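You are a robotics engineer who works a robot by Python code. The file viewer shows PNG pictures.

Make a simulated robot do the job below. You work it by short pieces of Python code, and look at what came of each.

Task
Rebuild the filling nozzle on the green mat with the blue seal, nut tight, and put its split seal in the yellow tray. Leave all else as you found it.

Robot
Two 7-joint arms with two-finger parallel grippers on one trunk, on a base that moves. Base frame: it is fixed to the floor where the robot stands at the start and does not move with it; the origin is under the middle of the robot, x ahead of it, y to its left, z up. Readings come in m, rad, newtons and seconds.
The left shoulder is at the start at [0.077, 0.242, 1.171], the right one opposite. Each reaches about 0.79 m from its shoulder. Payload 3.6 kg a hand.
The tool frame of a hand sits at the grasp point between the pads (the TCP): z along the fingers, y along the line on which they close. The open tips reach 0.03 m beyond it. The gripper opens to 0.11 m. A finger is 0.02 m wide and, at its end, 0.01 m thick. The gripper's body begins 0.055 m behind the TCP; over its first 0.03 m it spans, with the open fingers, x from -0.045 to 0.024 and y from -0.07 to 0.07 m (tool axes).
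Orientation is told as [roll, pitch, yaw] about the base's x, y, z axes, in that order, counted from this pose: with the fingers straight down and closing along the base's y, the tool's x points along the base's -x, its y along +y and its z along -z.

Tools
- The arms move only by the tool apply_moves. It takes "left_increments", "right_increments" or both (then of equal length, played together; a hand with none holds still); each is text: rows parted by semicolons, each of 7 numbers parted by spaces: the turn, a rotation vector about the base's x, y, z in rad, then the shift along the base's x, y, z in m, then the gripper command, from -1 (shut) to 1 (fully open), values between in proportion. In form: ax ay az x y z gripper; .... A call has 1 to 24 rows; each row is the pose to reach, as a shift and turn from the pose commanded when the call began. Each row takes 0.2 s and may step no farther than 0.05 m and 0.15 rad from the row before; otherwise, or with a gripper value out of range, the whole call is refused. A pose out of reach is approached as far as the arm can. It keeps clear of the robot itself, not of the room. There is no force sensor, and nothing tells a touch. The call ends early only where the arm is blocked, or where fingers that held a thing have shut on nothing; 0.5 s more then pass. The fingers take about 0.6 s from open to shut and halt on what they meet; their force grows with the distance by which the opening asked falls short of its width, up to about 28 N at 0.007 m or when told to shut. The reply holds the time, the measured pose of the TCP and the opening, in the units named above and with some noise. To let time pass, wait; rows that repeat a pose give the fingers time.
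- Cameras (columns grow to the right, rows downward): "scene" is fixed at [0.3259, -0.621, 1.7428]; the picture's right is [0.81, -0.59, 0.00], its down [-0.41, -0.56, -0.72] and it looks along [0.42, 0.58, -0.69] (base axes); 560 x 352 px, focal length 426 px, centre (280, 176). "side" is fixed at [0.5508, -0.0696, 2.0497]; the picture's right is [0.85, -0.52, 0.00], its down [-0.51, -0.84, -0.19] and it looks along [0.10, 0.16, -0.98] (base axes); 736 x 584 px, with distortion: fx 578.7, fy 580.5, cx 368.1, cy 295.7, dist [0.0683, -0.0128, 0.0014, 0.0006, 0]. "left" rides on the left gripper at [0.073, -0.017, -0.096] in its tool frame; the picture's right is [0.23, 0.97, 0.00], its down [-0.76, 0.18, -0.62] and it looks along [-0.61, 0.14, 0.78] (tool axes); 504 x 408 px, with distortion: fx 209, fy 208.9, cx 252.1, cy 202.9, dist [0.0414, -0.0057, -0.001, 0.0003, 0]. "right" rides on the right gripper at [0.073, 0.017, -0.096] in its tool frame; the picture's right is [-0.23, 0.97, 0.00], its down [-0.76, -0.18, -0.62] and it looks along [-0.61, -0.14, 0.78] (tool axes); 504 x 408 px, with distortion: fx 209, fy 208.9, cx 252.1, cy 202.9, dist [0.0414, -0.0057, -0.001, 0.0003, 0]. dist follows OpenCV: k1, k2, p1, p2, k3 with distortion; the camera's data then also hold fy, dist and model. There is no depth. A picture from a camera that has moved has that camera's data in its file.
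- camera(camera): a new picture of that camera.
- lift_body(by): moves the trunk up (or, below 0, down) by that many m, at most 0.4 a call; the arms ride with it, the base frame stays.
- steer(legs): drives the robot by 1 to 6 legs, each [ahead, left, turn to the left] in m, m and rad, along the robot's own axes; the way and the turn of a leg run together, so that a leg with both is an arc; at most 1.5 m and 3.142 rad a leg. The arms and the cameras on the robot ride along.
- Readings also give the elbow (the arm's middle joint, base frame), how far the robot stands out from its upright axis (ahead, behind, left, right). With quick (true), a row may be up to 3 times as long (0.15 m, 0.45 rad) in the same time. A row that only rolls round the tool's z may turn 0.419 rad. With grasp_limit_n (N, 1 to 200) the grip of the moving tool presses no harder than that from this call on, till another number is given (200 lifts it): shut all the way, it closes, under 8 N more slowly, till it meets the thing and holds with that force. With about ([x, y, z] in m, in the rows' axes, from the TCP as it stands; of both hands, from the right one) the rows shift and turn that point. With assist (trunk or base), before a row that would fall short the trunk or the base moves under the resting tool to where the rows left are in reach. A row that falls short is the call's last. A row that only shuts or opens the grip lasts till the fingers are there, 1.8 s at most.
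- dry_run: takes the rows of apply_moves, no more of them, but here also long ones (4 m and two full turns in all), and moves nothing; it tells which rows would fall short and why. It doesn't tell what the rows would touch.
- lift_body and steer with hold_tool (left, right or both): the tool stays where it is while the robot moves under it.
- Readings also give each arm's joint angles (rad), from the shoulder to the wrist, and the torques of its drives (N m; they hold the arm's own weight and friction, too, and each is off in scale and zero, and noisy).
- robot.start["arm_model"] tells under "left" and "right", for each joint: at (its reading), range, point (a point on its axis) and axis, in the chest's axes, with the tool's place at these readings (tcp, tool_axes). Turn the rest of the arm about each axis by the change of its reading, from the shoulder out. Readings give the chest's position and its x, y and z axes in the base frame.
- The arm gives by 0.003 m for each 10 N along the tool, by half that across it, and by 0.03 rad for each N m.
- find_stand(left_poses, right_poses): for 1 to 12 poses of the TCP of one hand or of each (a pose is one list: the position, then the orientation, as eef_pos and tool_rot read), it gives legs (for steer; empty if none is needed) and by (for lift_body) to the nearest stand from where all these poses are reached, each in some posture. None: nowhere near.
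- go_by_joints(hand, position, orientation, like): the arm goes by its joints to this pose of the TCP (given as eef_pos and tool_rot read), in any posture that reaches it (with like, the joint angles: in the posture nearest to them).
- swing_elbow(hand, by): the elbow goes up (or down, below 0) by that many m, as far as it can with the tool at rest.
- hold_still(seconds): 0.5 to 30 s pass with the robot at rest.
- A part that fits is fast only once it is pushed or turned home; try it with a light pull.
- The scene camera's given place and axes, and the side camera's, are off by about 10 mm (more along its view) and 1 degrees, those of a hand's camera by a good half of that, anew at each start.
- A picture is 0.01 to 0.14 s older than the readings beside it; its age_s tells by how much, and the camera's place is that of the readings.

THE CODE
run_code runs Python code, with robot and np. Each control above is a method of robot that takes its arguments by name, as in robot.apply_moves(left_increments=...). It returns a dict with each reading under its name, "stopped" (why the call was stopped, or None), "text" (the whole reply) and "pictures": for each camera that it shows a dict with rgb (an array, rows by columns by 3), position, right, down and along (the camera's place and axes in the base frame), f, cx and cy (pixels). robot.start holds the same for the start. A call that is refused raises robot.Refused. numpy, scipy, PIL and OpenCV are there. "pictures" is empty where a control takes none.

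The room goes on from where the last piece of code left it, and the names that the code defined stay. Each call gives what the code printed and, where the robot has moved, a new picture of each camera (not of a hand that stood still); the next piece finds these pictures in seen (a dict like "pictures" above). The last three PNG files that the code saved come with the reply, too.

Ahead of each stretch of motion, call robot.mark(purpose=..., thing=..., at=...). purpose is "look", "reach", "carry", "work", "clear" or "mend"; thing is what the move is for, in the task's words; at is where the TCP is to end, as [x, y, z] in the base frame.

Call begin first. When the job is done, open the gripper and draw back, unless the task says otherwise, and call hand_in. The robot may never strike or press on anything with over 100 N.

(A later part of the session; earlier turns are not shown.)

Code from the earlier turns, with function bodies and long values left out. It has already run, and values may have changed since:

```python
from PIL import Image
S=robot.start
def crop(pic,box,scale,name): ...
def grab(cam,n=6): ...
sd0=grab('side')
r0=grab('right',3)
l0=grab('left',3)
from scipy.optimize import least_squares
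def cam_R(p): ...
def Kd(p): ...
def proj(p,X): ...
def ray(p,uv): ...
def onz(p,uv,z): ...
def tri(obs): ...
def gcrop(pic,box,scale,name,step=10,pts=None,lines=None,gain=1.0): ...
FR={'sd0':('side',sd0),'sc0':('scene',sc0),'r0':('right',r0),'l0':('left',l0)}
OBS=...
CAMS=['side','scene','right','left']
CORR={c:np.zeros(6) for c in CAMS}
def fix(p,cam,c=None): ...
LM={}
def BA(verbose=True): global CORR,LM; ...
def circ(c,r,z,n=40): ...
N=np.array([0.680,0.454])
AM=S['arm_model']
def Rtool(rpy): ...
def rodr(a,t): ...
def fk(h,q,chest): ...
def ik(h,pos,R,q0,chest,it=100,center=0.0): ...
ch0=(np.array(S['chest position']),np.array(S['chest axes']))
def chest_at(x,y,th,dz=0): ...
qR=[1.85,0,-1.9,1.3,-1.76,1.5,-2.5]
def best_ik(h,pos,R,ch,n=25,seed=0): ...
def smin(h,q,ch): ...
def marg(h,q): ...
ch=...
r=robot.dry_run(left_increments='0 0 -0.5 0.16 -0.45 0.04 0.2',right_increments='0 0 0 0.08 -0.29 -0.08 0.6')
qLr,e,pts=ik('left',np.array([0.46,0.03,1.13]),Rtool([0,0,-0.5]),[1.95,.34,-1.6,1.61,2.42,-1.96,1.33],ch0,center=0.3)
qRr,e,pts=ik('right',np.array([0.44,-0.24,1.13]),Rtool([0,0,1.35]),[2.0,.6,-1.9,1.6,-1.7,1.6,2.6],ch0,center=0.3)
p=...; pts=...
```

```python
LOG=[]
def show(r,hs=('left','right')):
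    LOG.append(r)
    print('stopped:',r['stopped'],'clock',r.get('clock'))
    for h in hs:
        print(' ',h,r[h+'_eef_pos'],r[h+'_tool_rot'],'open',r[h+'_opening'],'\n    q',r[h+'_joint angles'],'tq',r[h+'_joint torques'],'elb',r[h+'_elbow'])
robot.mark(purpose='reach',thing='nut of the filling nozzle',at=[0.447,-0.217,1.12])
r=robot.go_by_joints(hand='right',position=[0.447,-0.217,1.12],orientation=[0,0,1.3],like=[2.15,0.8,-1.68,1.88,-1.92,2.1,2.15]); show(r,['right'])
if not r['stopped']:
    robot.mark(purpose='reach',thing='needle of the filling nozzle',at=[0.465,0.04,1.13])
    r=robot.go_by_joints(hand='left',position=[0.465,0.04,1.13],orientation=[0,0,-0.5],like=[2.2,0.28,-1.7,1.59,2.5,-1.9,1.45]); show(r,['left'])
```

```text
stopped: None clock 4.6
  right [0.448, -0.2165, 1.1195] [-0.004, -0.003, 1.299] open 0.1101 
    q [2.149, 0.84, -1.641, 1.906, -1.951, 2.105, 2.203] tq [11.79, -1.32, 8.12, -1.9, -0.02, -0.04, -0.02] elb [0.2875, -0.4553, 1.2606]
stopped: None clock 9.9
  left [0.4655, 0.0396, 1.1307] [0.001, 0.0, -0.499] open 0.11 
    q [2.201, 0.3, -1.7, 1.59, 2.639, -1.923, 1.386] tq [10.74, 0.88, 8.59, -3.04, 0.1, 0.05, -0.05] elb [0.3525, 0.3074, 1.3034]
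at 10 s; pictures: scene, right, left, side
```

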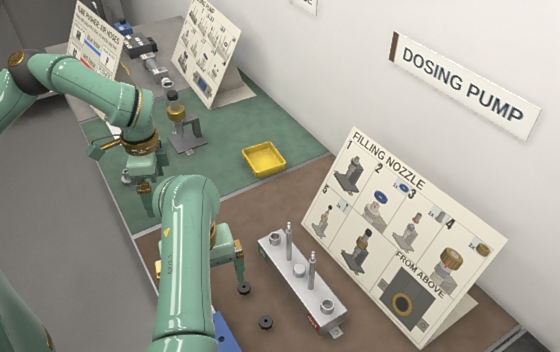

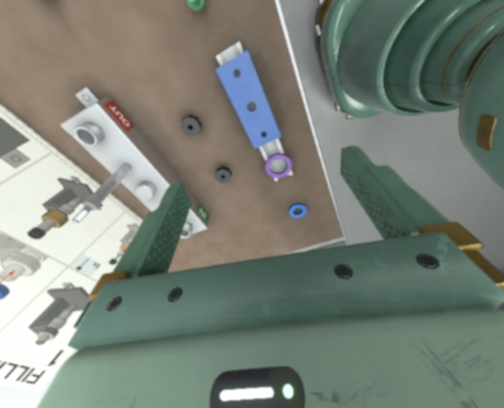

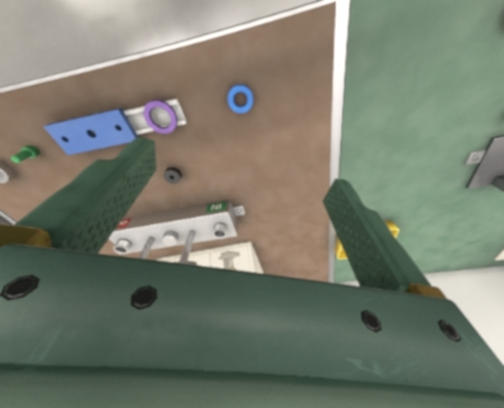

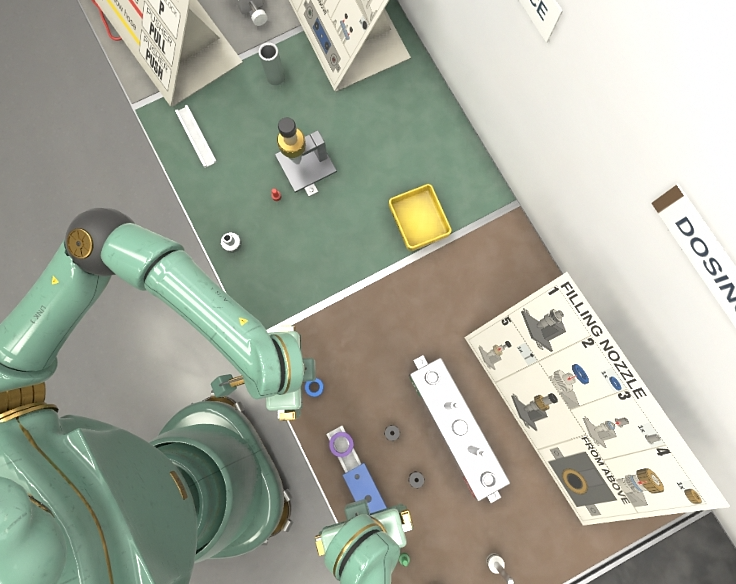

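```python
r1=grab('right',3); l1=grab('left',3); sd1=grab('side',2)
print('badge',tri([(fix(r1,'right'),(486,131)),(fix(sd1,'side'),(179,486))]))
def camrel(p,r,h):
    R=Rtool(r[h+'_tool_rot']); return (R.T@(p['position']-r[h+'_eef_pos'])).round(4),(cam_R(p)@R).round(4)
for h,p0,p1 in(('left',l0,l1),('right',r0,r1)):
    print(camrel(p0,S,h)); print(camrel(p1,LOG[-1],h))
def overlay(p,cam,box,scale,name,step=20):
    q=fix(p,cam); ns=[n for n in LM if (LM[n]-q['position'])@q['along']>0.02]
    uv=np.atleast_2d(proj(q,[LM[n] for n in ns]))
    print(name,{n:u.round(1).tolist() for n,u in zip(ns,uv) if box[0]<u[0]<box[2] and box[1]<u[1]<box[3]})
    gcrop(p,box,scale,name,step,pts=uv)
overlay(r1,'right',(50,0,360,260),4,'a.png')
overlay(l1,'left',(0,0,360,260),4,'b.png')
overlay(l1,'left',(440,110,504,210),10,'c.png',10)
```

```text
badge (array([ 0.15364093, -0.00002319,  0.8847404 ]), [array([ 0.1, -0.1]), array([ 0., -0.])])
(array([ 0.071 , -0.0176, -0.0948]), array([[ 0.2279,  0.9738, -0.0007],
       [-0.7608,  0.1777, -0.6243],
       [-0.6077,  0.1428,  0.7813]]))
(array([ 0.0716, -0.0175, -0.094 ]), array([[ 0.2256,  0.9742, -0.0004],
       [-0.7622,  0.1762, -0.6229],
       [-0.6067,  0.1409,  0.7823]]))
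(array([ 0.0732,  0.0176, -0.096 ]), array([[-0.2276,  0.9738,  0.0006],
       [-0.7611, -0.1774, -0.6239],
       [-0.6074, -0.1424,  0.7816]]))
(array([ 0.0727,  0.0164, -0.0958]), array([[-0.2255,  0.9743,  0.0001],
       [-0.7633, -0.1766, -0.6215],
       [-0.6055, -0.1401,  0.7835]]))
a.png {'gc': [345.6, 241.7], 'bc': [344.1, 237.8], 'blue': [299.2, 212.6], 'pur': [280.4, 168.4], 'h1': [266.2, 136.6], 'h2': [254.1, 109.2], 'h3': [239.7, 76.4], 'n1': [225.2, 177.5], 'n2': [193.4, 129.0], 'grn': [194.6, 0.2], 'p1': [208.7, 228.7], 'p2': [65.3, 126.5], 'p3': [100.2, 104.7], 'pin': [186.7, 231.8]}
b.png {'bc': [341.3, 1.5], 'blue': [244.4, 98.5], 'pur': [164.1, 116.6], 'h1': [121.1, 126.9], 'h2': [94.2, 132.7], 'h3': [67.8, 138.4], 'n1': [175.1, 176.0], 'n2': [124.9, 185.6], 'grn': [16.8, 158.9], 'p1': [230.3, 211.7], 'p2': [126.1, 252.7], 'p3': [106.5, 232.2], 'pin': [222.4, 231.3]}
c.png {'pnr': [498.1, 138.0], 'pfr': [470.6, 187.9], 'tabr': [479.7, 157.3]}
at 10 s; pictures: a.png, b.png, c.png
```

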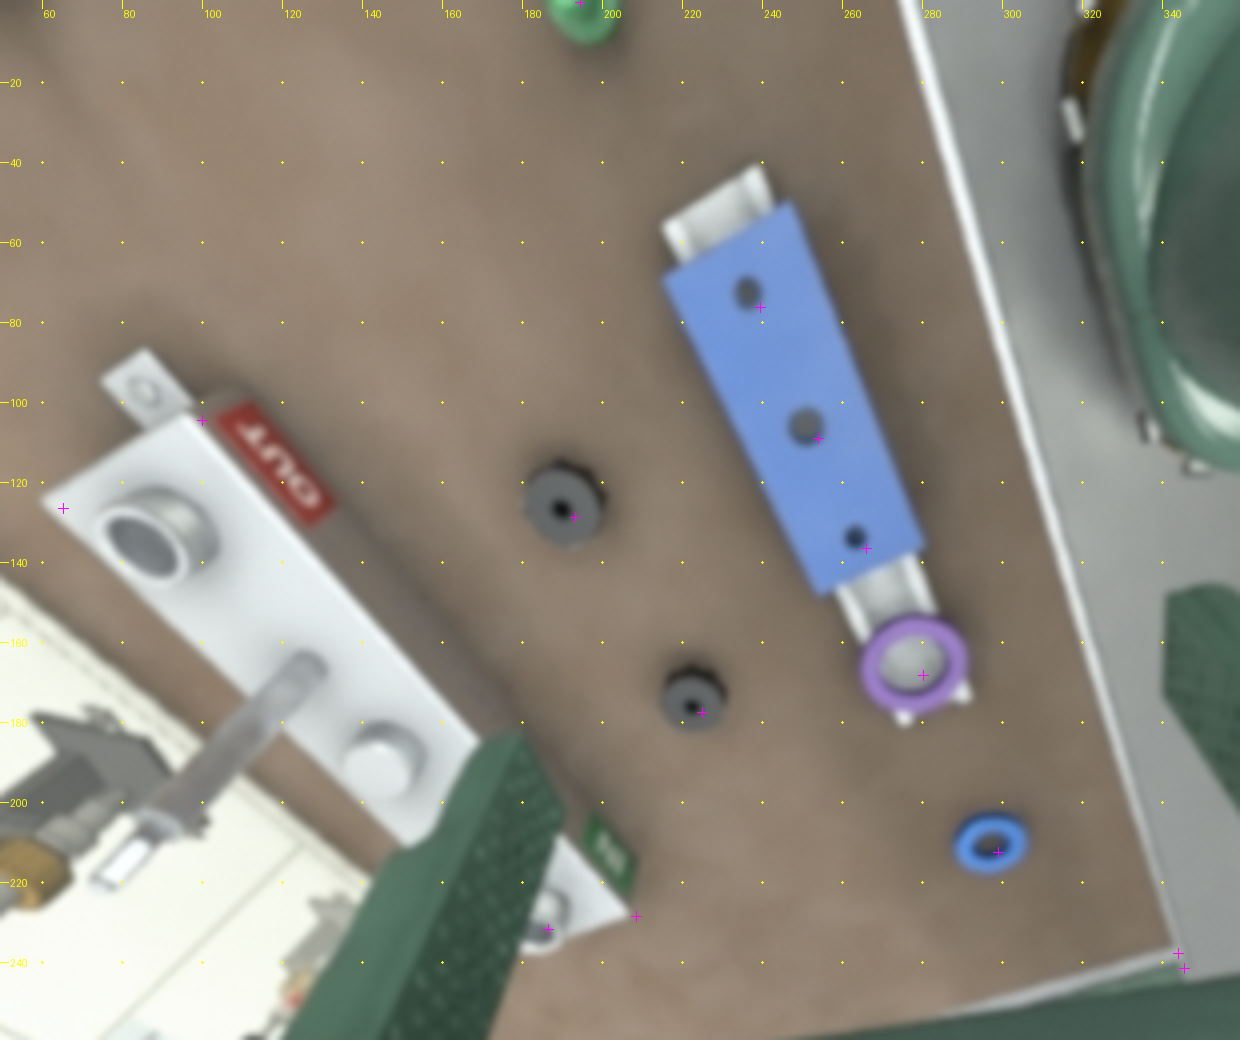

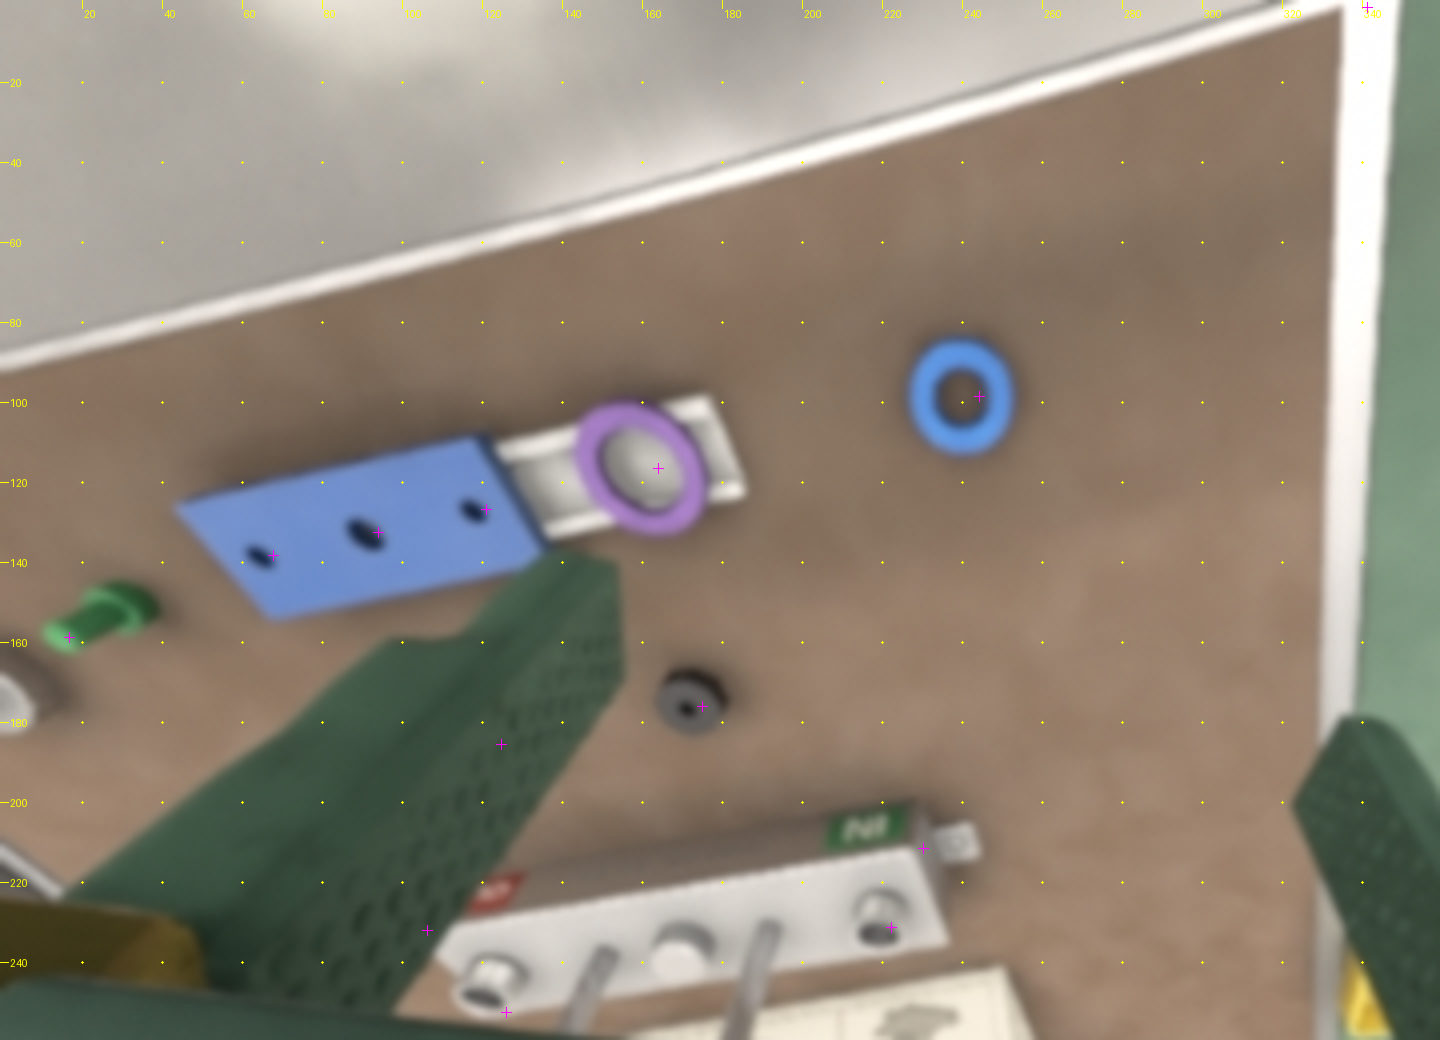

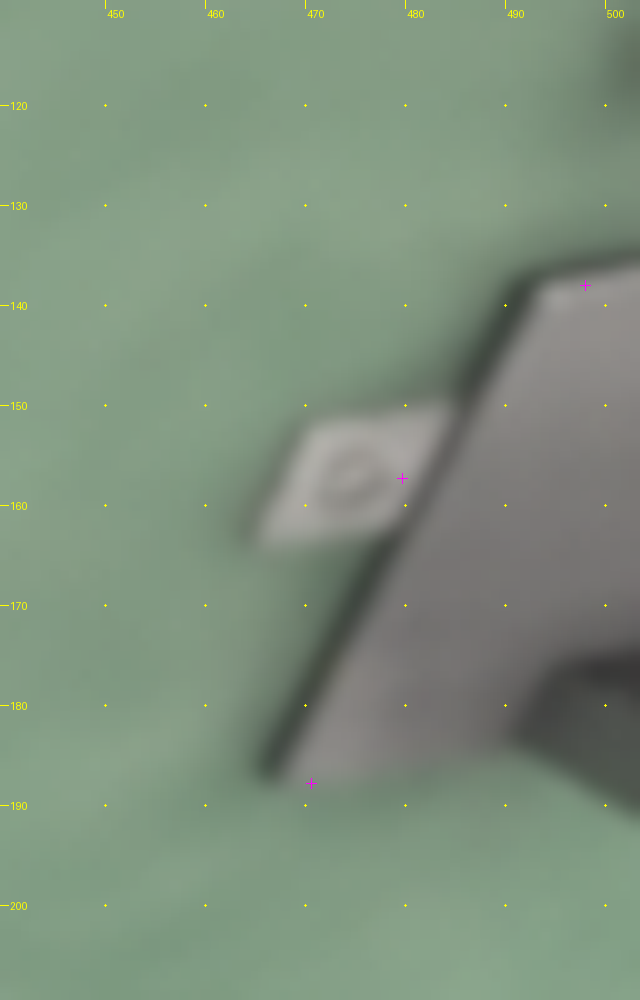

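```python
FR['r1']=('right',r1); FR['l1']=('left',l1)
OBS['r1']=dict(blue=(297.25,211.2),pur=(278,166.2),h1=(263.25,133.75),h2=(251,106),h3=(236.5,72.5),n1=(222.5,176.25),n2=(190,126.75),p1=(207.25,228),p2=(59.25,124.75),p3=(96.25,102.75))
OBS['l1']=dict(blue=(239.75,98.75),pur=(159.5,116.5),h1=(117.75,127.25),h2=(91,133),h3=(64.75,138.75),n1=(171.5,176.5),grn=(14.5,159),pin=(219,233),bc=(335.25,0.75),pnr=(493,138.5),pfr=(467.3,188.5),tabr=(475,157.3))
BA()
robot.mark(purpose='reach',thing='needle of the filling nozzle',at=[0.646,0.476,1.13])
r=robot.steer(legs=[[0.172,0.457,-0.03]]); show(r); print(r['robot x, y, heading'],r['chest position'])
```

```text
sd0 rms 0.17 {}
sc0 rms 0.21 {}
r0 rms 0.41 {'pin': [-0.0, 1.8]}
l0 rms 0.19 {}
r1 rms 0.23 {}
l1 rms 0.22 {}
side [ 0.0007  0.0055  0.0026 -0.0014 -0.0015 -0.0198] [0.0041 0.0042 0.002  0.0052 0.005  0.0043]
scene [-0.0013  0.0178  0.0022  0.0021 -0.0008 -0.0057] [0.0029 0.0033 0.0027 0.0038 0.0037 0.0041]
right [ 0.0053 -0.0012 -0.0093 -0.0021 -0.0018 -0.0046] [0.0043 0.0027 0.0016 0.0013 0.0026 0.0031]
left [-0.0007 -0.0007 -0.0025  0.0067 -0.      0.0109] [0.0039 0.0022 0.0014 0.0011 0.0025 0.0031]
fl [0.4734 0.3821 0.9067] [0.0012 0.001  0.0038]
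red [0.608  0.4238 0.8986] [0.0013 0.0012 0.004 ]
pnr [0.6483 0.412  0.8664] [0.0012 0.0014 0.0041]
pnl [0.6538 0.5099 0.8664] [0.0014 0.0014 0.0041]
pfr [0.7506 0.4061 0.8665] [0.0013 0.0016 0.0041]
tabr [0.6804 0.3981 0.8652] [0.0013 0.0013 0.0041]
knob [0.6857 0.4609 1.0492] [0.0015 0.0025 0.0048]
tube [0.7475 0.6715 0.9569] [0.0019 0.0036 0.0056]
gc [0.4045 0.1834 0.8631] [0.0009 0.0008 0.0037]
bc [0.4036 0.1674 0.8631] [0.0009 0.0008 0.0037]
cA [0.7019 0.7422 0.8633] [0.0019 0.003  0.0042]
cB [1.0342 0.5516 0.8631] [0.0021 0.0029 0.0042]
cBf [0.8452 0.5708 0.8647] [0.0021 0.0034 0.0058]
blue [0.4701 0.0263 0.8717] [0.0007 0.0008 0.004 ]
pur [ 0.4602 -0.0991  0.8786] [0.0007 0.0007 0.0039]
h1 [ 0.4564 -0.1672  0.8838] [0.0007 0.0008 0.0038]
h2 [ 0.4536 -0.2129  0.8839] [0.0007 0.0008 0.0039]
h3 [ 0.4509 -0.2588  0.8838] [0.0007 0.0009 0.0038]
n1 [ 0.5582 -0.1329  0.8831] [0.0007 0.0008 0.004 ]
n2 [ 0.5523 -0.2327  0.8838] [0.001  0.0009 0.0043]
grn [ 0.4558 -0.3416  0.902 ] [0.0008 0.0016 0.0041]
p1 [ 0.6477 -0.0549  0.908 ] [0.001  0.0011 0.004 ]
p2 [ 0.702  -0.3254  0.9081] [0.0013 0.0011 0.004 ]
p3 [ 0.6319 -0.3207  0.9078] [0.0011 0.001  0.004 ]
pin [ 0.6798 -0.0821  0.9262] [0.0011 0.001  0.0041]
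stopped: None clock 12.7
  left [0.651, 0.4854, 1.1292] [-0.003, -0.001, -0.533] open 0.11 
    q [2.199, 0.302, -1.7, 1.59, 2.639, -1.923, 1.384] tq [10.55, 0.62, 8.76, -3.01, 0.07, 0.02, -0.01] elb [0.5468, 0.7533, 1.3048]
  right [0.6256, 0.23, 1.1189] [-0.001, 0.003, 1.268] open 0.1101 
    q [2.149, 0.84, -1.641, 1.906, -1.953, 2.108, 2.199] tq [12.1, -1.35, 7.87, -1.76, -0.01, 0.13, -0.01] elb [0.4539, -0.0045, 1.2609]
[0.1822, 0.4568, -0.034] [0.2435, 0.4591, 1.172]
at 13 s; pictures: scene, right, left, side
```

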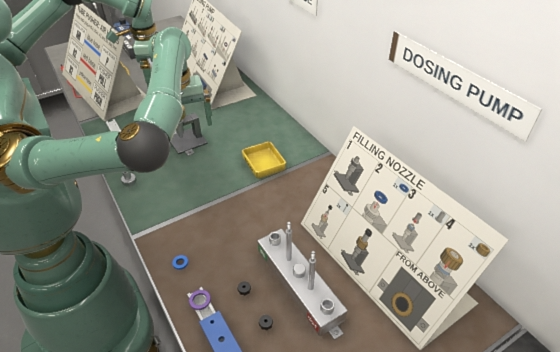

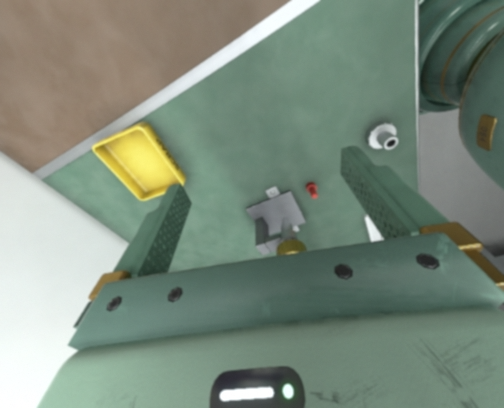

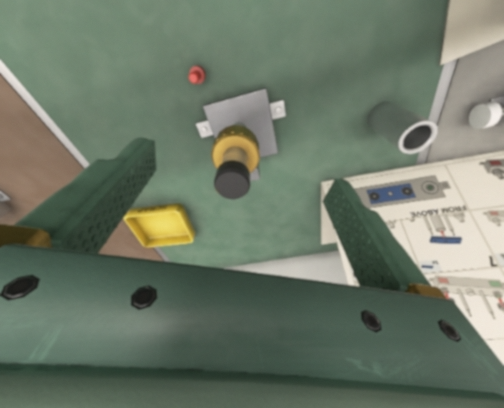

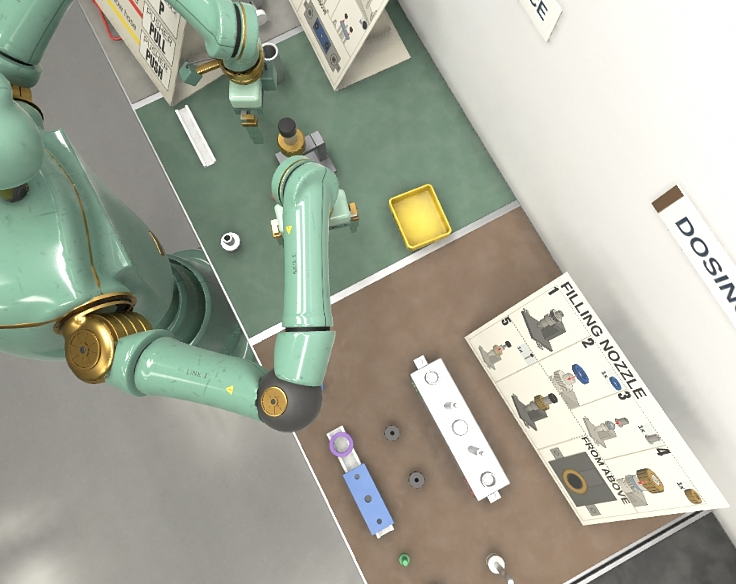

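```python
r2=grab('right',3); l2=grab('left',3); sd2=grab('side',2)
overlay(l2,'left',(180,55,300,210),8,'a.png',10)
overlay(r2,'right',(235,110,425,260),6,'b.png',10)
overlay(l2,'left',(100,40,470,300),4,'c.png',10)
for h,p1 in(('left',l2),('right',r2)): print(camrel(p1,LOG[-1],h))
```

```text
a.png {'red': [192.4, 77.0], 'pnr': [202.8, 105.7], 'pnl': [264.7, 87.9], 'pfr': [224.6, 163.8], 'tabr': [203.9, 128.2], 'knob': [232.2, 181.2]}
b.png {'fl': [389.6, 140.8], 'red': [313.2, 193.5], 'pnr': [288.7, 188.5], 'pnl': [304.3, 219.3], 'pfr': [244.9, 206.4], 'tabr': [271.6, 190.0], 'cBf': [247.6, 258.7]}
c.png {'red': [192.4, 77.0], 'pnr': [202.8, 105.7], 'pnl': [264.7, 87.9], 'pfr': [224.6, 163.8], 'tabr': [203.9, 128.2], 'knob': [232.2, 181.2], 'tube': [414.1, 137.3], 'cA': [437.5, 64.3], 'cB': [320.6, 243.4], 'cBf': [320.1, 181.7]}
(array([ 0.0707, -0.0171, -0.0954]), array([[ 0.2254,  0.9742,  0.0004],
       [-0.7627,  0.1767, -0.6222],
       [-0.6062,  0.14  ,  0.7829]]))
(array([ 0.0724,  0.0171, -0.0969]), array([[-0.2286,  0.9736,  0.0007],
       [-0.7595, -0.1778, -0.6258],
       [-0.6091, -0.1437,  0.78  ]]))
at 13 s; pictures: a.png, b.png, c.png
```

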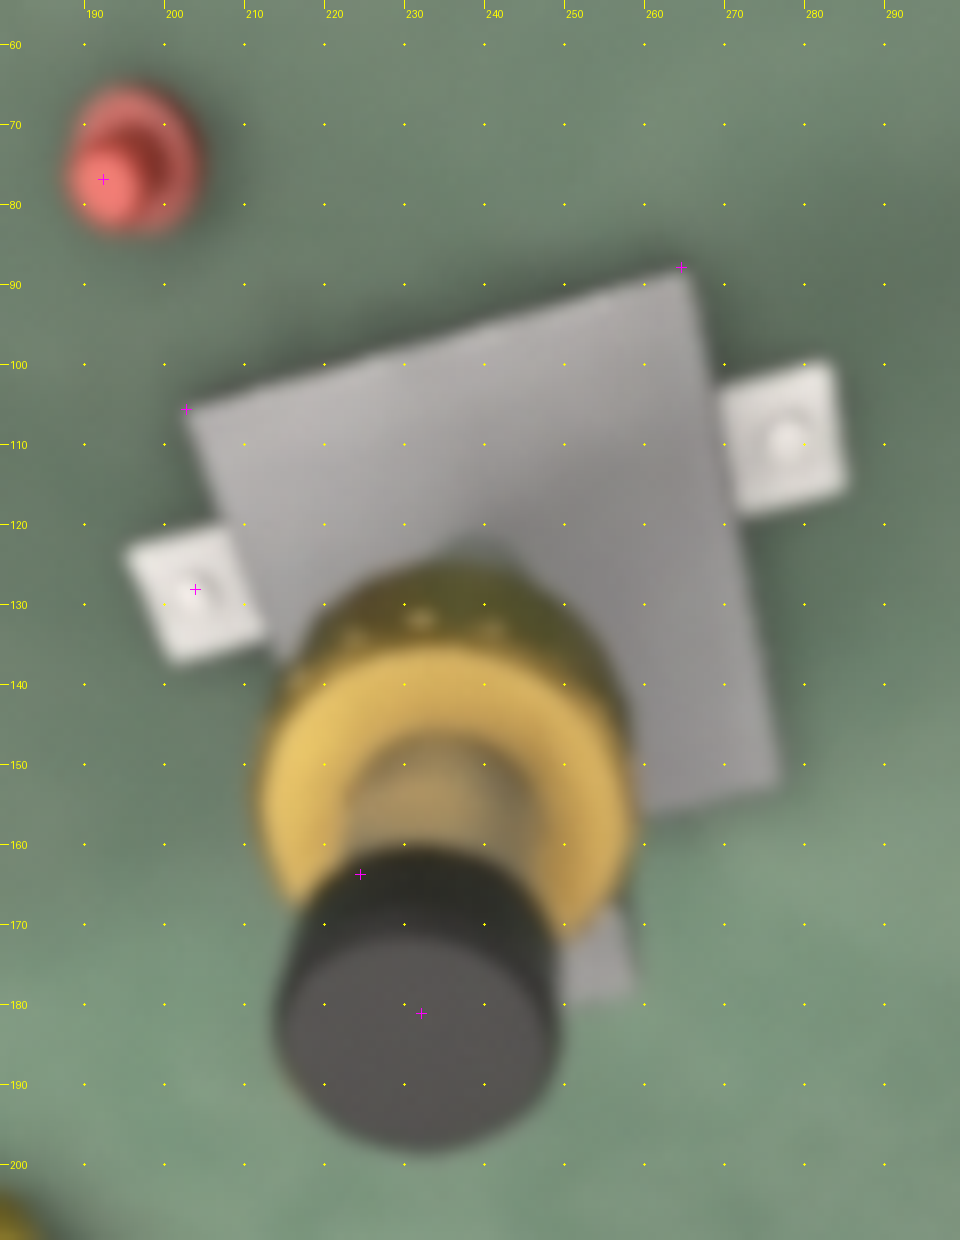

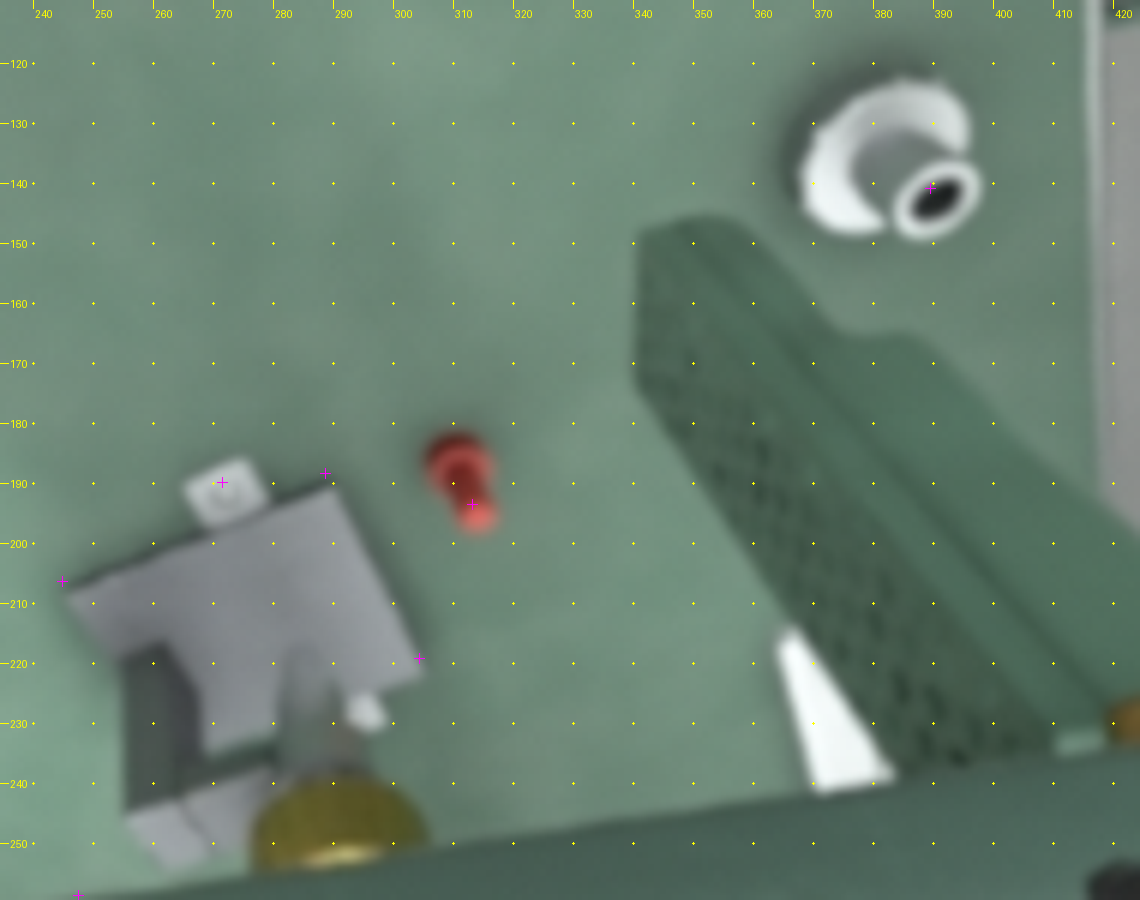

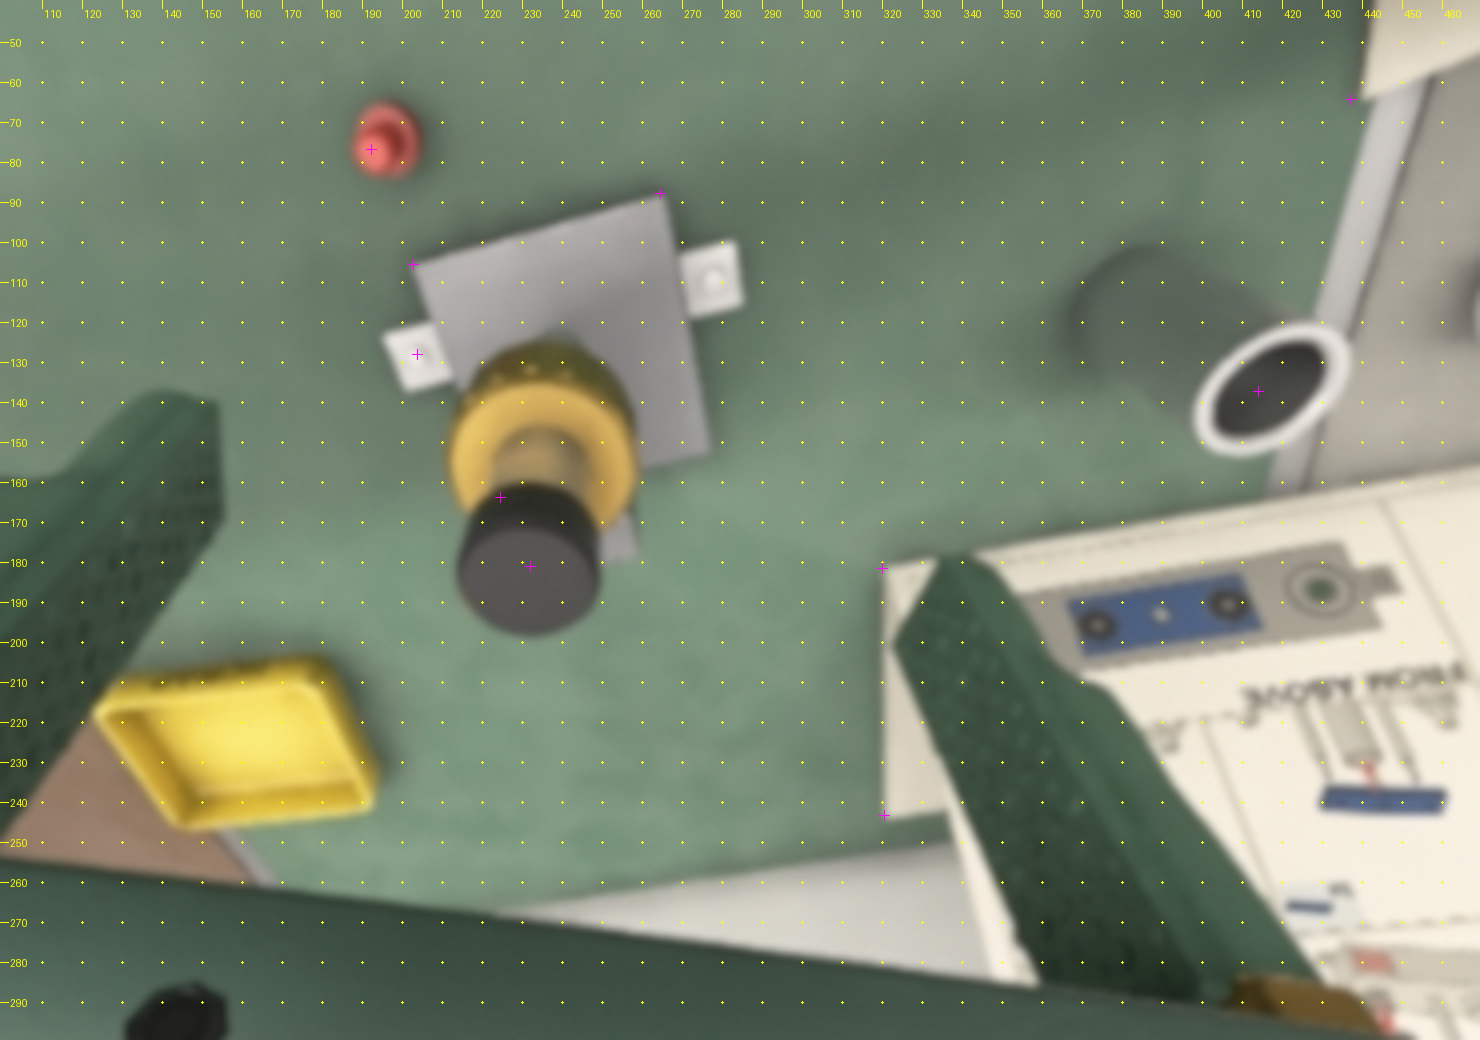

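```python
FR['r2']=('right',r2); FR['l2']=('left',l2)
OBS['l2']=dict(red=(192.7,77.7),pnr=(202.3,106),pnl=(265.8,88),tabr=(203.8,128.7),tabl=(277.6,109.5),pfl=(277.3,152.8),knob=(231.8,185.7),tube=(417,137),cA=(439.5,64.3),cB=(320.5,244),cBf=(320.3,181.5))
OBS['r2']=dict(fl=(390.5,142.6),red=(314,195.3),pnr=(290,190.5),pnl=(305.6,221.5),pfr=(245,208.5),tabr=(272.3,192))
OBS['l0']['tabl']=(231.5,264); OBS['r0']['tabl']=(465.5,183.8)
OBS['r0'].pop('pin')
def panel(items,name):
    ims=[]
    for it in items:
        gcrop(it[0],it[1],it[2],'/tmp/t.bmp',**(it[3] if len(it)>3 else {})); ims.append(Image.open('/tmp/t.bmp').copy())
    W=sum(i.width for i in ims); H=max(i.height for i in ims); o=Image.new('RGB',(W,H)); x=0
    for i in ims: o.paste(i,(x,0)); x+=i.width
    o.save(name)
panel([(l1,(110,125,170,190),12,dict(gain=1.4)),(l1,(310,165,370,230),12,dict(gain=1.4))],'a.png')
panel([(r0,(145,170,205,235),12,dict(gain=1.4)),(r1,(328,135,388,200),12,dict(gain=1.4))],'b.png')
```

```text
at 13 s; pictures: a.png, b.png
```

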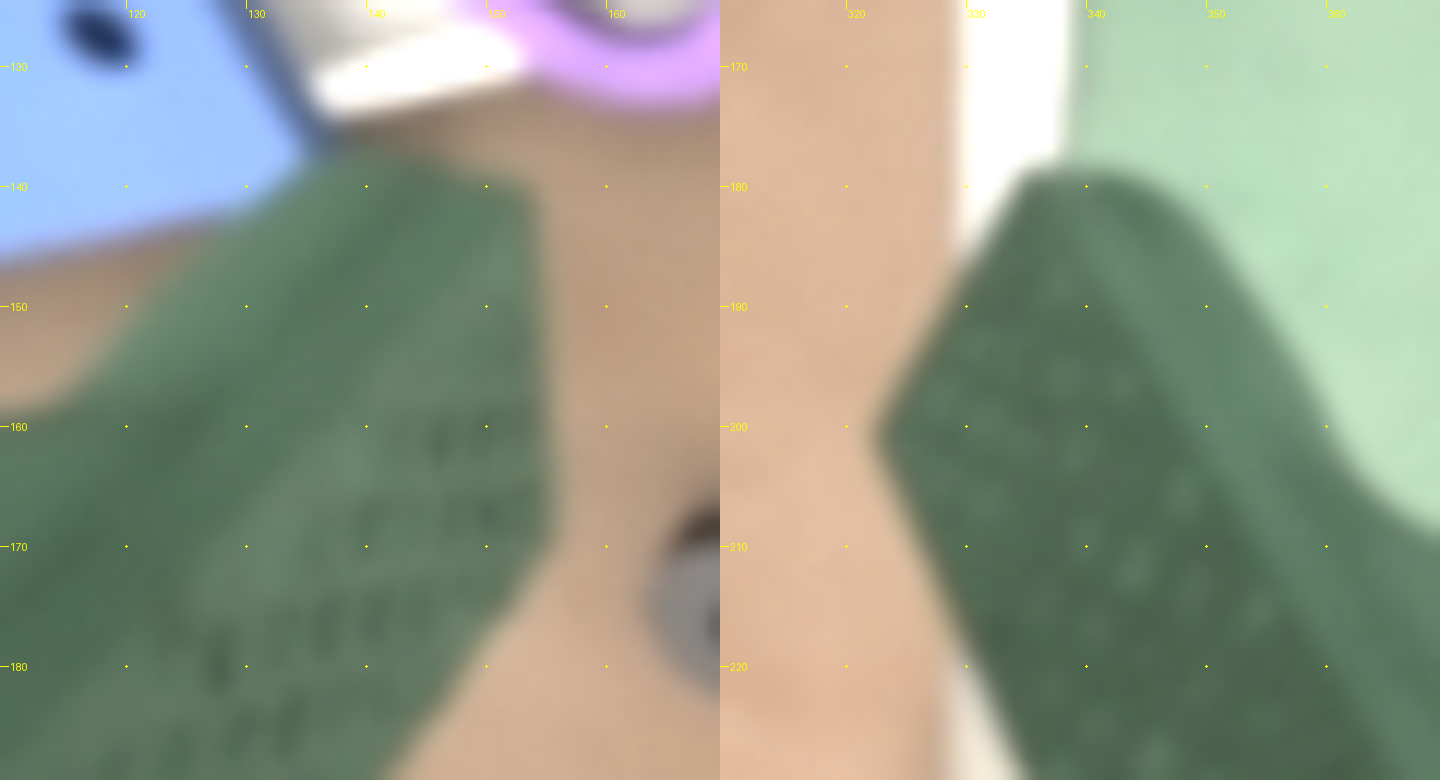

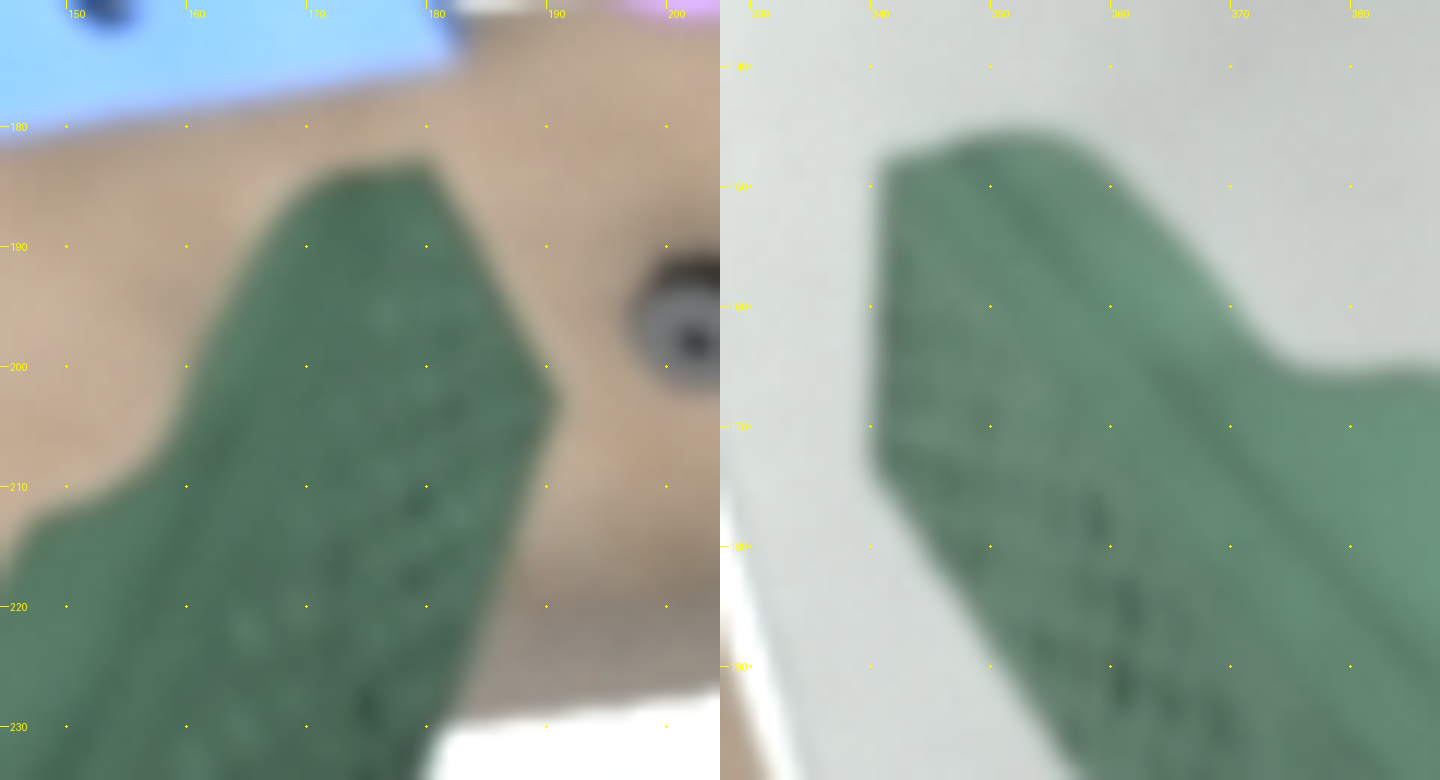

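```python
REL={'left':[],'right':[]}
def addrel(h,p,r):
    R=Rtool(r[h+'_tool_rot']); REL[h].append((R.T@(p['position']-r[h+'_eef_pos']),cam_R(p)@R))
for h,ps in(('left',(l0,l1,l2)),('right',(r0,r1,r2))):
    for p,r in zip(ps,(S,LOG[1],LOG[2])): addrel(h,p,r)
def toolcam(h):
    p=dict(l0 if h=='left' else r0); p['position']=np.mean([a for a,b in REL[h]],0)
    U,_,Vt=np.linalg.svd(np.mean([b for a,b in REL[h]],0)); p['right'],p['down'],p['along']=U@Vt
    return p
TIPS={'left':{(1,-1):(154,140),(-1,-1):(155.9,169.6),(1,1):(334.8,178.4),(-1,1):(322,200.8)},
      'right':{(1,-1):(180.2,182.3),(-1,-1):(191.4,203),(1,1):(340.9,147.5),(-1,1):(340,174)}}
TP=np.array([0.01,0.055,0.03])
def BA(verbose=True,only=None):
    global CORR,LM,TP
    cnt={}
    for f in OBS:
        for n in OBS[f]: cnt[n]=cnt.get(n,0)+1
    names=[n for n in cnt if cnt[n]>=2]
    X0=[tri([(fix(FR[f][1],FR[f][0]),OBS[f][n]) for f in OBS if n in OBS[f]])[0] for n in names]
    x0=np.concatenate([CORR[c] for c in CAMS]+[TP]+X0); TC={h:toolcam(h) for h in TIPS}
    def res(x,show=False):
        C={c:x[6*i:6*i+6] for i,c in enumerate(CAMS)}; tp=x[24:27]; X=dict(zip(names,x[27:].reshape(-1,3))); r=[]
        for c in CAMS:
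            s=1 if c in('side','scene') else .55
            r+=list(C[c][:3]/(0.012*s))+list(C[c][3:]/(np.array([.007,.007,.012])*s))
        r+=list((tp-[.01,.055,.03])/[.002,.0007,.003])
        for h in TIPS:
            e=proj(fix(TC[h],h,C[h]),[[k[0]*tp[0],k[1]*tp[1],tp[2]] for k in TIPS[h]])-np.array(list(TIPS[h].values()))
            if show: print('tips',h,e.round(1).tolist())
            r+=list(e.ravel()/0.5)
        for f in OBS:
            p=fix(FR[f][1],FR[f][0],C[FR[f][0]]); ns=[n for n in OBS[f] if n in X]
            if not ns: continue
            e=np.atleast_2d(proj(p,[X[n] for n in ns]))-np.array([OBS[f][n] for n in ns])
            if show: print(f,'rms',np.sqrt((e**2).mean()).round(2),{n:ee.round(1).tolist() for n,ee in zip(ns,e) if abs(ee).max()>.8})
            r+=list(e.ravel()/0.4)
        for a,b,s in [('gc','bc',.0005),('gc','cA',.002),('gc','cB',.002),('pnr','pnl',.0003),('pnr','pfr',.0003),('h1','h3',.0005),('p1','p2',.0005),('p1','p3',.0005)]:
            r.append((X[a][2]-X[b][2])/s)
        return np.array(r)
    s=least_squares(res,x0,loss='soft_l1',f_scale=2,x_scale=0.01)
    CORR={c:s.x[6*i:6*i+6] for i,c in enumerate(CAMS)}; TP=s.x[24:27]; LM=dict(zip(names,s.x[27:].reshape(-1,3)))
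    sd=np.sqrt(np.diag(np.linalg.inv(s.jac.T@s.jac)))
    if verbose:
        res(s.x,True); print('TP',TP.round(4),sd[24:27].round(4))
        for i,c in enumerate(CAMS): print(c,CORR[c].round(4),sd[6*i:6*i+6].round(4))
        for i,n in enumerate(names):
            if only is None or n in only: print(n,LM[n].round(4),sd[27+3*i:30+3*i].round(4))
BA()
print((LM['tabl']+LM['tabr'])/2)
```

```text
tips left [[-0.5, 0.2], [-0.3, 0.4], [-0.1, -0.8], [-0.5, -0.1]]
tips right [[-0.0, 0.5], [0.0, 0.2], [-0.3, 0.2], [-0.3, -0.7]]
sd0 rms 0.22 {}
sc0 rms 0.24 {}
r0 rms 0.34 {'red': [0.2, 0.9], 'n1': [-0.0, 1.1]}
l0 rms 0.32 {}
r1 rms 0.24 {}
l1 rms 0.28 {}
l2 rms 0.19 {}
r2 rms 0.44 {'fl': [0.2, -0.8]}
TP [0.0098 0.0561 0.0285] [0.0002 0.0004 0.0024]
side [-0.004   0.0056  0.0044 -0.0009  0.0033 -0.0248] [0.0024 0.0034 0.001  0.0041 0.0031 0.0027]
scene [-0.0071  0.0183  0.004   0.0037  0.0036 -0.0117] [0.0022 0.0024 0.0021 0.0029 0.003  0.0028]
right [ 0.008  -0.0087 -0.0126 -0.0064 -0.003  -0.006 ] [0.0018 0.0008 0.001  0.0003 0.0015 0.0021]
left [ 0.0105 -0.0097 -0.0062  0.0027 -0.0025  0.0079] [0.002  0.0009 0.0008 0.0003 0.0015 0.002 ]
fl [0.4729 0.3824 0.9096] [0.0005 0.0005 0.0026]
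red [0.6081 0.424  0.9029] [0.0004 0.0004 0.0026]
pnr [0.6477 0.4122 0.8723] [0.0005 0.0005 0.0026]
pnl [0.6533 0.5106 0.8722] [0.0005 0.0005 0.0026]
pfr [0.7509 0.4071 0.8723] [0.0007 0.0008 0.0026]
tabr [0.6801 0.3986 0.8707] [0.0005 0.0005 0.0026]
knob [0.6845 0.459  1.0565] [0.0007 0.0004 0.0026]
tube [0.7471 0.6745 0.9602] [0.0012 0.0013 0.0032]
gc [0.4044 0.184  0.8634] [0.0005 0.0005 0.0025]
bc [0.4036 0.1676 0.863 ] [0.0005 0.0004 0.0025]
cA [0.7024 0.7451 0.866 ] [0.0009 0.0016 0.0033]
cB [1.0348 0.5523 0.8695] [0.0014 0.0011 0.0031]
cBf [0.8448 0.5714 0.8701] [0.0011 0.0009 0.0031]
blue [0.4702 0.0259 0.8724] [0.0005 0.0005 0.0027]
pur [ 0.4606 -0.0998  0.8785] [0.0004 0.0005 0.0026]
h1 [ 0.4569 -0.1681  0.883 ] [0.0004 0.0005 0.0025]
h2 [ 0.4542 -0.2139  0.883 ] [0.0004 0.0005 0.0026]
h3 [ 0.4517 -0.26    0.8828] [0.0004 0.0005 0.0026]
n1 [ 0.559  -0.1338  0.8834] [0.0005 0.0005 0.0027]
n2 [ 0.5533 -0.2337  0.8834] [0.0007 0.0006 0.003 ]
grn [ 0.4564 -0.3433  0.9001] [0.0005 0.0011 0.0028]
p1 [ 0.6491 -0.0549  0.907 ] [0.0008 0.0008 0.0027]
p2 [ 0.7034 -0.3264  0.9071] [0.0009 0.0006 0.0027]
p3 [ 0.6333 -0.322   0.9068] [0.0008 0.0006 0.0027]
pin [ 0.6806 -0.0829  0.9296] [0.0008 0.0006 0.0028]
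tabl [0.6875 0.5209 0.8703] [0.0008 0.0006 0.0028]
[0.68379627 0.45976718 0.87051958]
at 13 s; pictures: none, as the robot has not moved
```

```python
for p in (l0,l1,l2,r0,r1,r2): print(p['position'],cam_R(p)[:,2])
print(toolcam('left')['position'],toolcam('right')['position'])
print(cam_R(toolcam('left')),cam_R(toolcam('right')))
print([ (r['chest position'],r['chest axes']) for r in [S]+LOG])
```

```text
[0.2387 0.46   1.1868] [ 0.0009  0.6235 -0.7819]
[0.3942 0.0584 1.2247] [ 0.0014  0.6231 -0.7822]
[0.5815 0.5069 1.2246] [-0.0035  0.6224 -0.7827]
[0.2717 0.0677 1.3145] [-0.0013  0.6216 -0.7834]
[ 0.4124 -0.2824  1.2148] [-0.0033  0.6245 -0.7811]
[0.5877 0.1663 1.216 ] [-0.0024  0.6237 -0.7817]
[ 0.07110705 -0.01738668 -0.0947555 ] [ 0.07276103  0.01700719 -0.09622204]
[[ 0.22630691  0.97405601 -0.00025766]
 [-0.7619043   0.1768519  -0.62307724]
 [-0.60686656  0.141203    0.78216027]] [[-0.22718265  0.97385204  0.00048906]
 [-0.76127962 -0.17728    -0.62371881]
 [-0.60732313 -0.1420704   0.78164865]]
[([0.0581, 0.0002, 1.1727], [[0.9871, 0.0, -0.16], [0.0, 1.0, -0.0002], [0.16, 0.0002, 0.9871]]), ([0.0582, -0.0, 1.1723], [[0.987, 0.0, -0.1604], [0.0, 1.0, -0.0001], [0.1604, 0.0001, 0.987]]), ([0.0583, -0.0007, 1.1725], [[0.987, 0.0, -0.1606], [0.0, 1.0, 0.0001], [0.1606, -0.0001, 0.987]]), ([0.2435, 0.4591, 1.172], [[0.9862, -0.0339, -0.1619], [0.0341, 0.9994, -0.0019], [0.1618, -0.0036, 0.9868]])]
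at 13 s; pictures: none, as the robot has not moved
```

```python
FN={}
def fixf(f): 
    cam,p=FR[f]; q=fix(p,cam)
    return fix(q,cam,FN[f]) if f in FN else q
LEVEL=[('gc','bc',0,.0005),('gc','cA',-.001,.001),('cA','cB',0,.0007),('pnr','pnl',0,.0003),('pnr','pfr',0,.0003),('tabl','tabr',0,.0003),('h1','h3',0,.0005),('p1','p2',0,.0005),('p1','p3',0,.0005)]
def BA(verbose=True,only=None):
    global CORR,LM,TP,FN
    cnt={}
    for f in OBS:
        for n in OBS[f]: cnt[n]=cnt.get(n,0)+1
    names=[n for n in cnt if cnt[n]>=2]; hf=[f for f in OBS if FR[f][0] in('left','right')]
    X0=[tri([(fix(FR[f][1],FR[f][0]),OBS[f][n]) for f in OBS if n in OBS[f]])[0] for n in names]
    x0=np.concatenate([CORR[c] for c in CAMS]+[TP]+X0+[np.zeros(6*len(hf))]); TC={h:toolcam(h) for h in TIPS}; nX=27+3*len(names)
    def res(x,show=False):
        C={c:x[6*i:6*i+6] for i,c in enumerate(CAMS)}; tp=x[24:27]; X=dict(zip(names,x[27:nX].reshape(-1,3))); F=dict(zip(hf,x[nX:].reshape(-1,6))); r=[]
        for c in CAMS:
            s=1 if c in('side','scene') else .55
            r+=list(C[c][:3]/(0.012*s))+list(C[c][3:]/(np.array([.007,.007,.014])*s))
        r+=list((tp-[.01,.055,.03])/[.002,.0007,.003])
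        for f in F: r+=list(F[f]/[.002,.002,.002,.0005,.0005,.0005])
        for h in TIPS:
            e=proj(fix(TC[h],h,C[h]),[[k[0]*tp[0],k[1]*tp[1],tp[2]] for k in TIPS[h]])-np.array(list(TIPS[h].values()))
            if show: print('tips',h,e.round(1).tolist())
            r+=list(e.ravel()/0.5)
        for f in OBS:
            p=fix(FR[f][1],FR[f][0],C[FR[f][0]]); ns=[n for n in OBS[f] if n in X]
            if f in F: p=fix(p,None,F[f])
            if not ns: continue
            e=np.atleast_2d(proj(p,[X[n] for n in ns]))-np.array([OBS[f][n] for n in ns])
            if show: print(f,'rms',np.sqrt((e**2).mean()).round(2),{n:ee.round(1).tolist() for n,ee in zip(ns,e) if abs(ee).max()>.8},F[f].round(4) if f in F else '')
            r+=list(e.ravel()/0.35)
        for a,b,d,s in LEVEL: r.append((X[a][2]-X[b][2]-d)/s)
        return np.array(r)
    s=least_squares(res,x0,loss='soft_l1',f_scale=2,x_scale=0.01)
    CORR={c:s.x[6*i:6*i+6] for i,c in enumerate(CAMS)}; TP=s.x[24:27]; LM=dict(zip(names,s.x[27:nX].reshape(-1,3))); FN=dict(zip(hf,s.x[nX:].reshape(-1,6)))
    sd=np.sqrt(np.diag(np.linalg.inv(s.jac.T@s.jac)))
    if verbose:
        res(s.x,True); print('TP',TP.round(4),sd[24:27].round(4))
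        for i,c in enumerate(CAMS): print(c,CORR[c].round(4),sd[6*i:6*i+6].round(4))
        for i,n in enumerate(names):
            if only is None or n in only: print(n,LM[n].round(4),sd[27+3*i:30+3*i].round(4))
BA(only=['knob','gc','cA','cB','pnr','tabl','tabr','blue','tube','red','fl'])
print((LM['tabl']+LM['tabr'])/2)
N=LM['knob'][:2].copy(); zk=LM['knob'][2]
cs=[circ(N,.015,zk),circ(N,.016,zk-.017),circ(N,.025,zk-.056),circ(N,.027,zk-.083),circ(N,.0128,zk-.056)]
panel([(l2,(200,110,270,210),9,dict(lines=[proj(fixf('l2'),c) for c in cs])),(sd0,(268,110,312,168),15,dict(lines=[proj(fixf('sd0'),c) for c in cs]))],'a.png')
panel([(r2,(250,205,320,260),10,dict(lines=[proj(fixf('r2'),c) for c in cs])),(r0,(440,190,504,255),10,dict(lines=[proj(fixf('r0'),c) for c in cs]))],'b.png')
```

```text
tips left [[-0.3, 0.0], [-0.1, 0.1], [0.2, -0.4], [-0.2, 0.3]]
tips right [[0.2, 0.2], [0.1, 0.1], [-0.2, 0.2], [-0.2, -0.7]]
sd0 rms 0.2 {} 
sc0 rms 0.22 {} 
r0 rms 0.24 {'n1': [0.1, 0.9]} [ 0.0038  0.0001 -0.0007 -0.0001  0.0003 -0.0001]
l0 rms 0.2 {} [ 0.     -0.0001 -0.0001  0.0002 -0.     -0.0003]
r1 rms 0.19 {} [ 0.0001 -0.0007 -0.0017  0.0002  0.0001 -0.0002]
l1 rms 0.21 {} [ 0.001  -0.0012 -0.0008  0.0005  0.0002  0.0005]
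l2 rms 0.15 {} [-0.0004 -0.0003  0.0001 -0.0001 -0.0002  0.0003]
r2 rms 0.19 {} [-0.0036 -0.0007  0.0004  0.0001 -0.0004 -0.0001]
TP [0.0097 0.0554 0.0286] [0.0002 0.0005 0.0024]
side [-0.0005  0.0094  0.0042  0.0039  0.0007 -0.0208] [0.0027 0.0034 0.0015 0.004  0.0033 0.0031]
scene [-0.0035  0.0211  0.0019  0.0071  0.0022 -0.0079] [0.002  0.0025 0.0023 0.003  0.0029 0.0031]
right [ 0.0016 -0.0064 -0.0101 -0.006  -0.0022 -0.0041] [0.0029 0.0022 0.0018 0.0004 0.0015 0.0022]
left [ 0.0052 -0.0038 -0.0027  0.0035 -0.0021  0.0098] [0.0025 0.0022 0.0016 0.0004 0.0015 0.0021]
fl [0.473  0.3806 0.9079] [0.0008 0.0006 0.0026]
red [0.6075 0.4223 0.9004] [0.0008 0.0007 0.0026]
pnr [0.6471 0.4104 0.8691] [0.0008 0.0008 0.0027]
tabr [0.6795 0.3967 0.8676] [0.0009 0.0008 0.0027]
knob [0.6854 0.4581 1.0533] [0.0009 0.0007 0.0027]
tube [0.7468 0.6733 0.9566] [0.0014 0.0016 0.0032]
gc [0.4044 0.1822 0.8634] [0.0008 0.0007 0.0027]
cA [0.7007 0.7416 0.8654] [0.0012 0.0017 0.0028]
cB [1.0331 0.5503 0.8657] [0.0017 0.0015 0.0029]
blue [0.4704 0.0249 0.8708] [0.0008 0.0006 0.0028]
tabl [0.6869 0.5192 0.8676] [0.001  0.0009 0.0027]
[0.6832214  0.45796759 0.867634  ]
at 13 s; pictures: a.png, b.png
```

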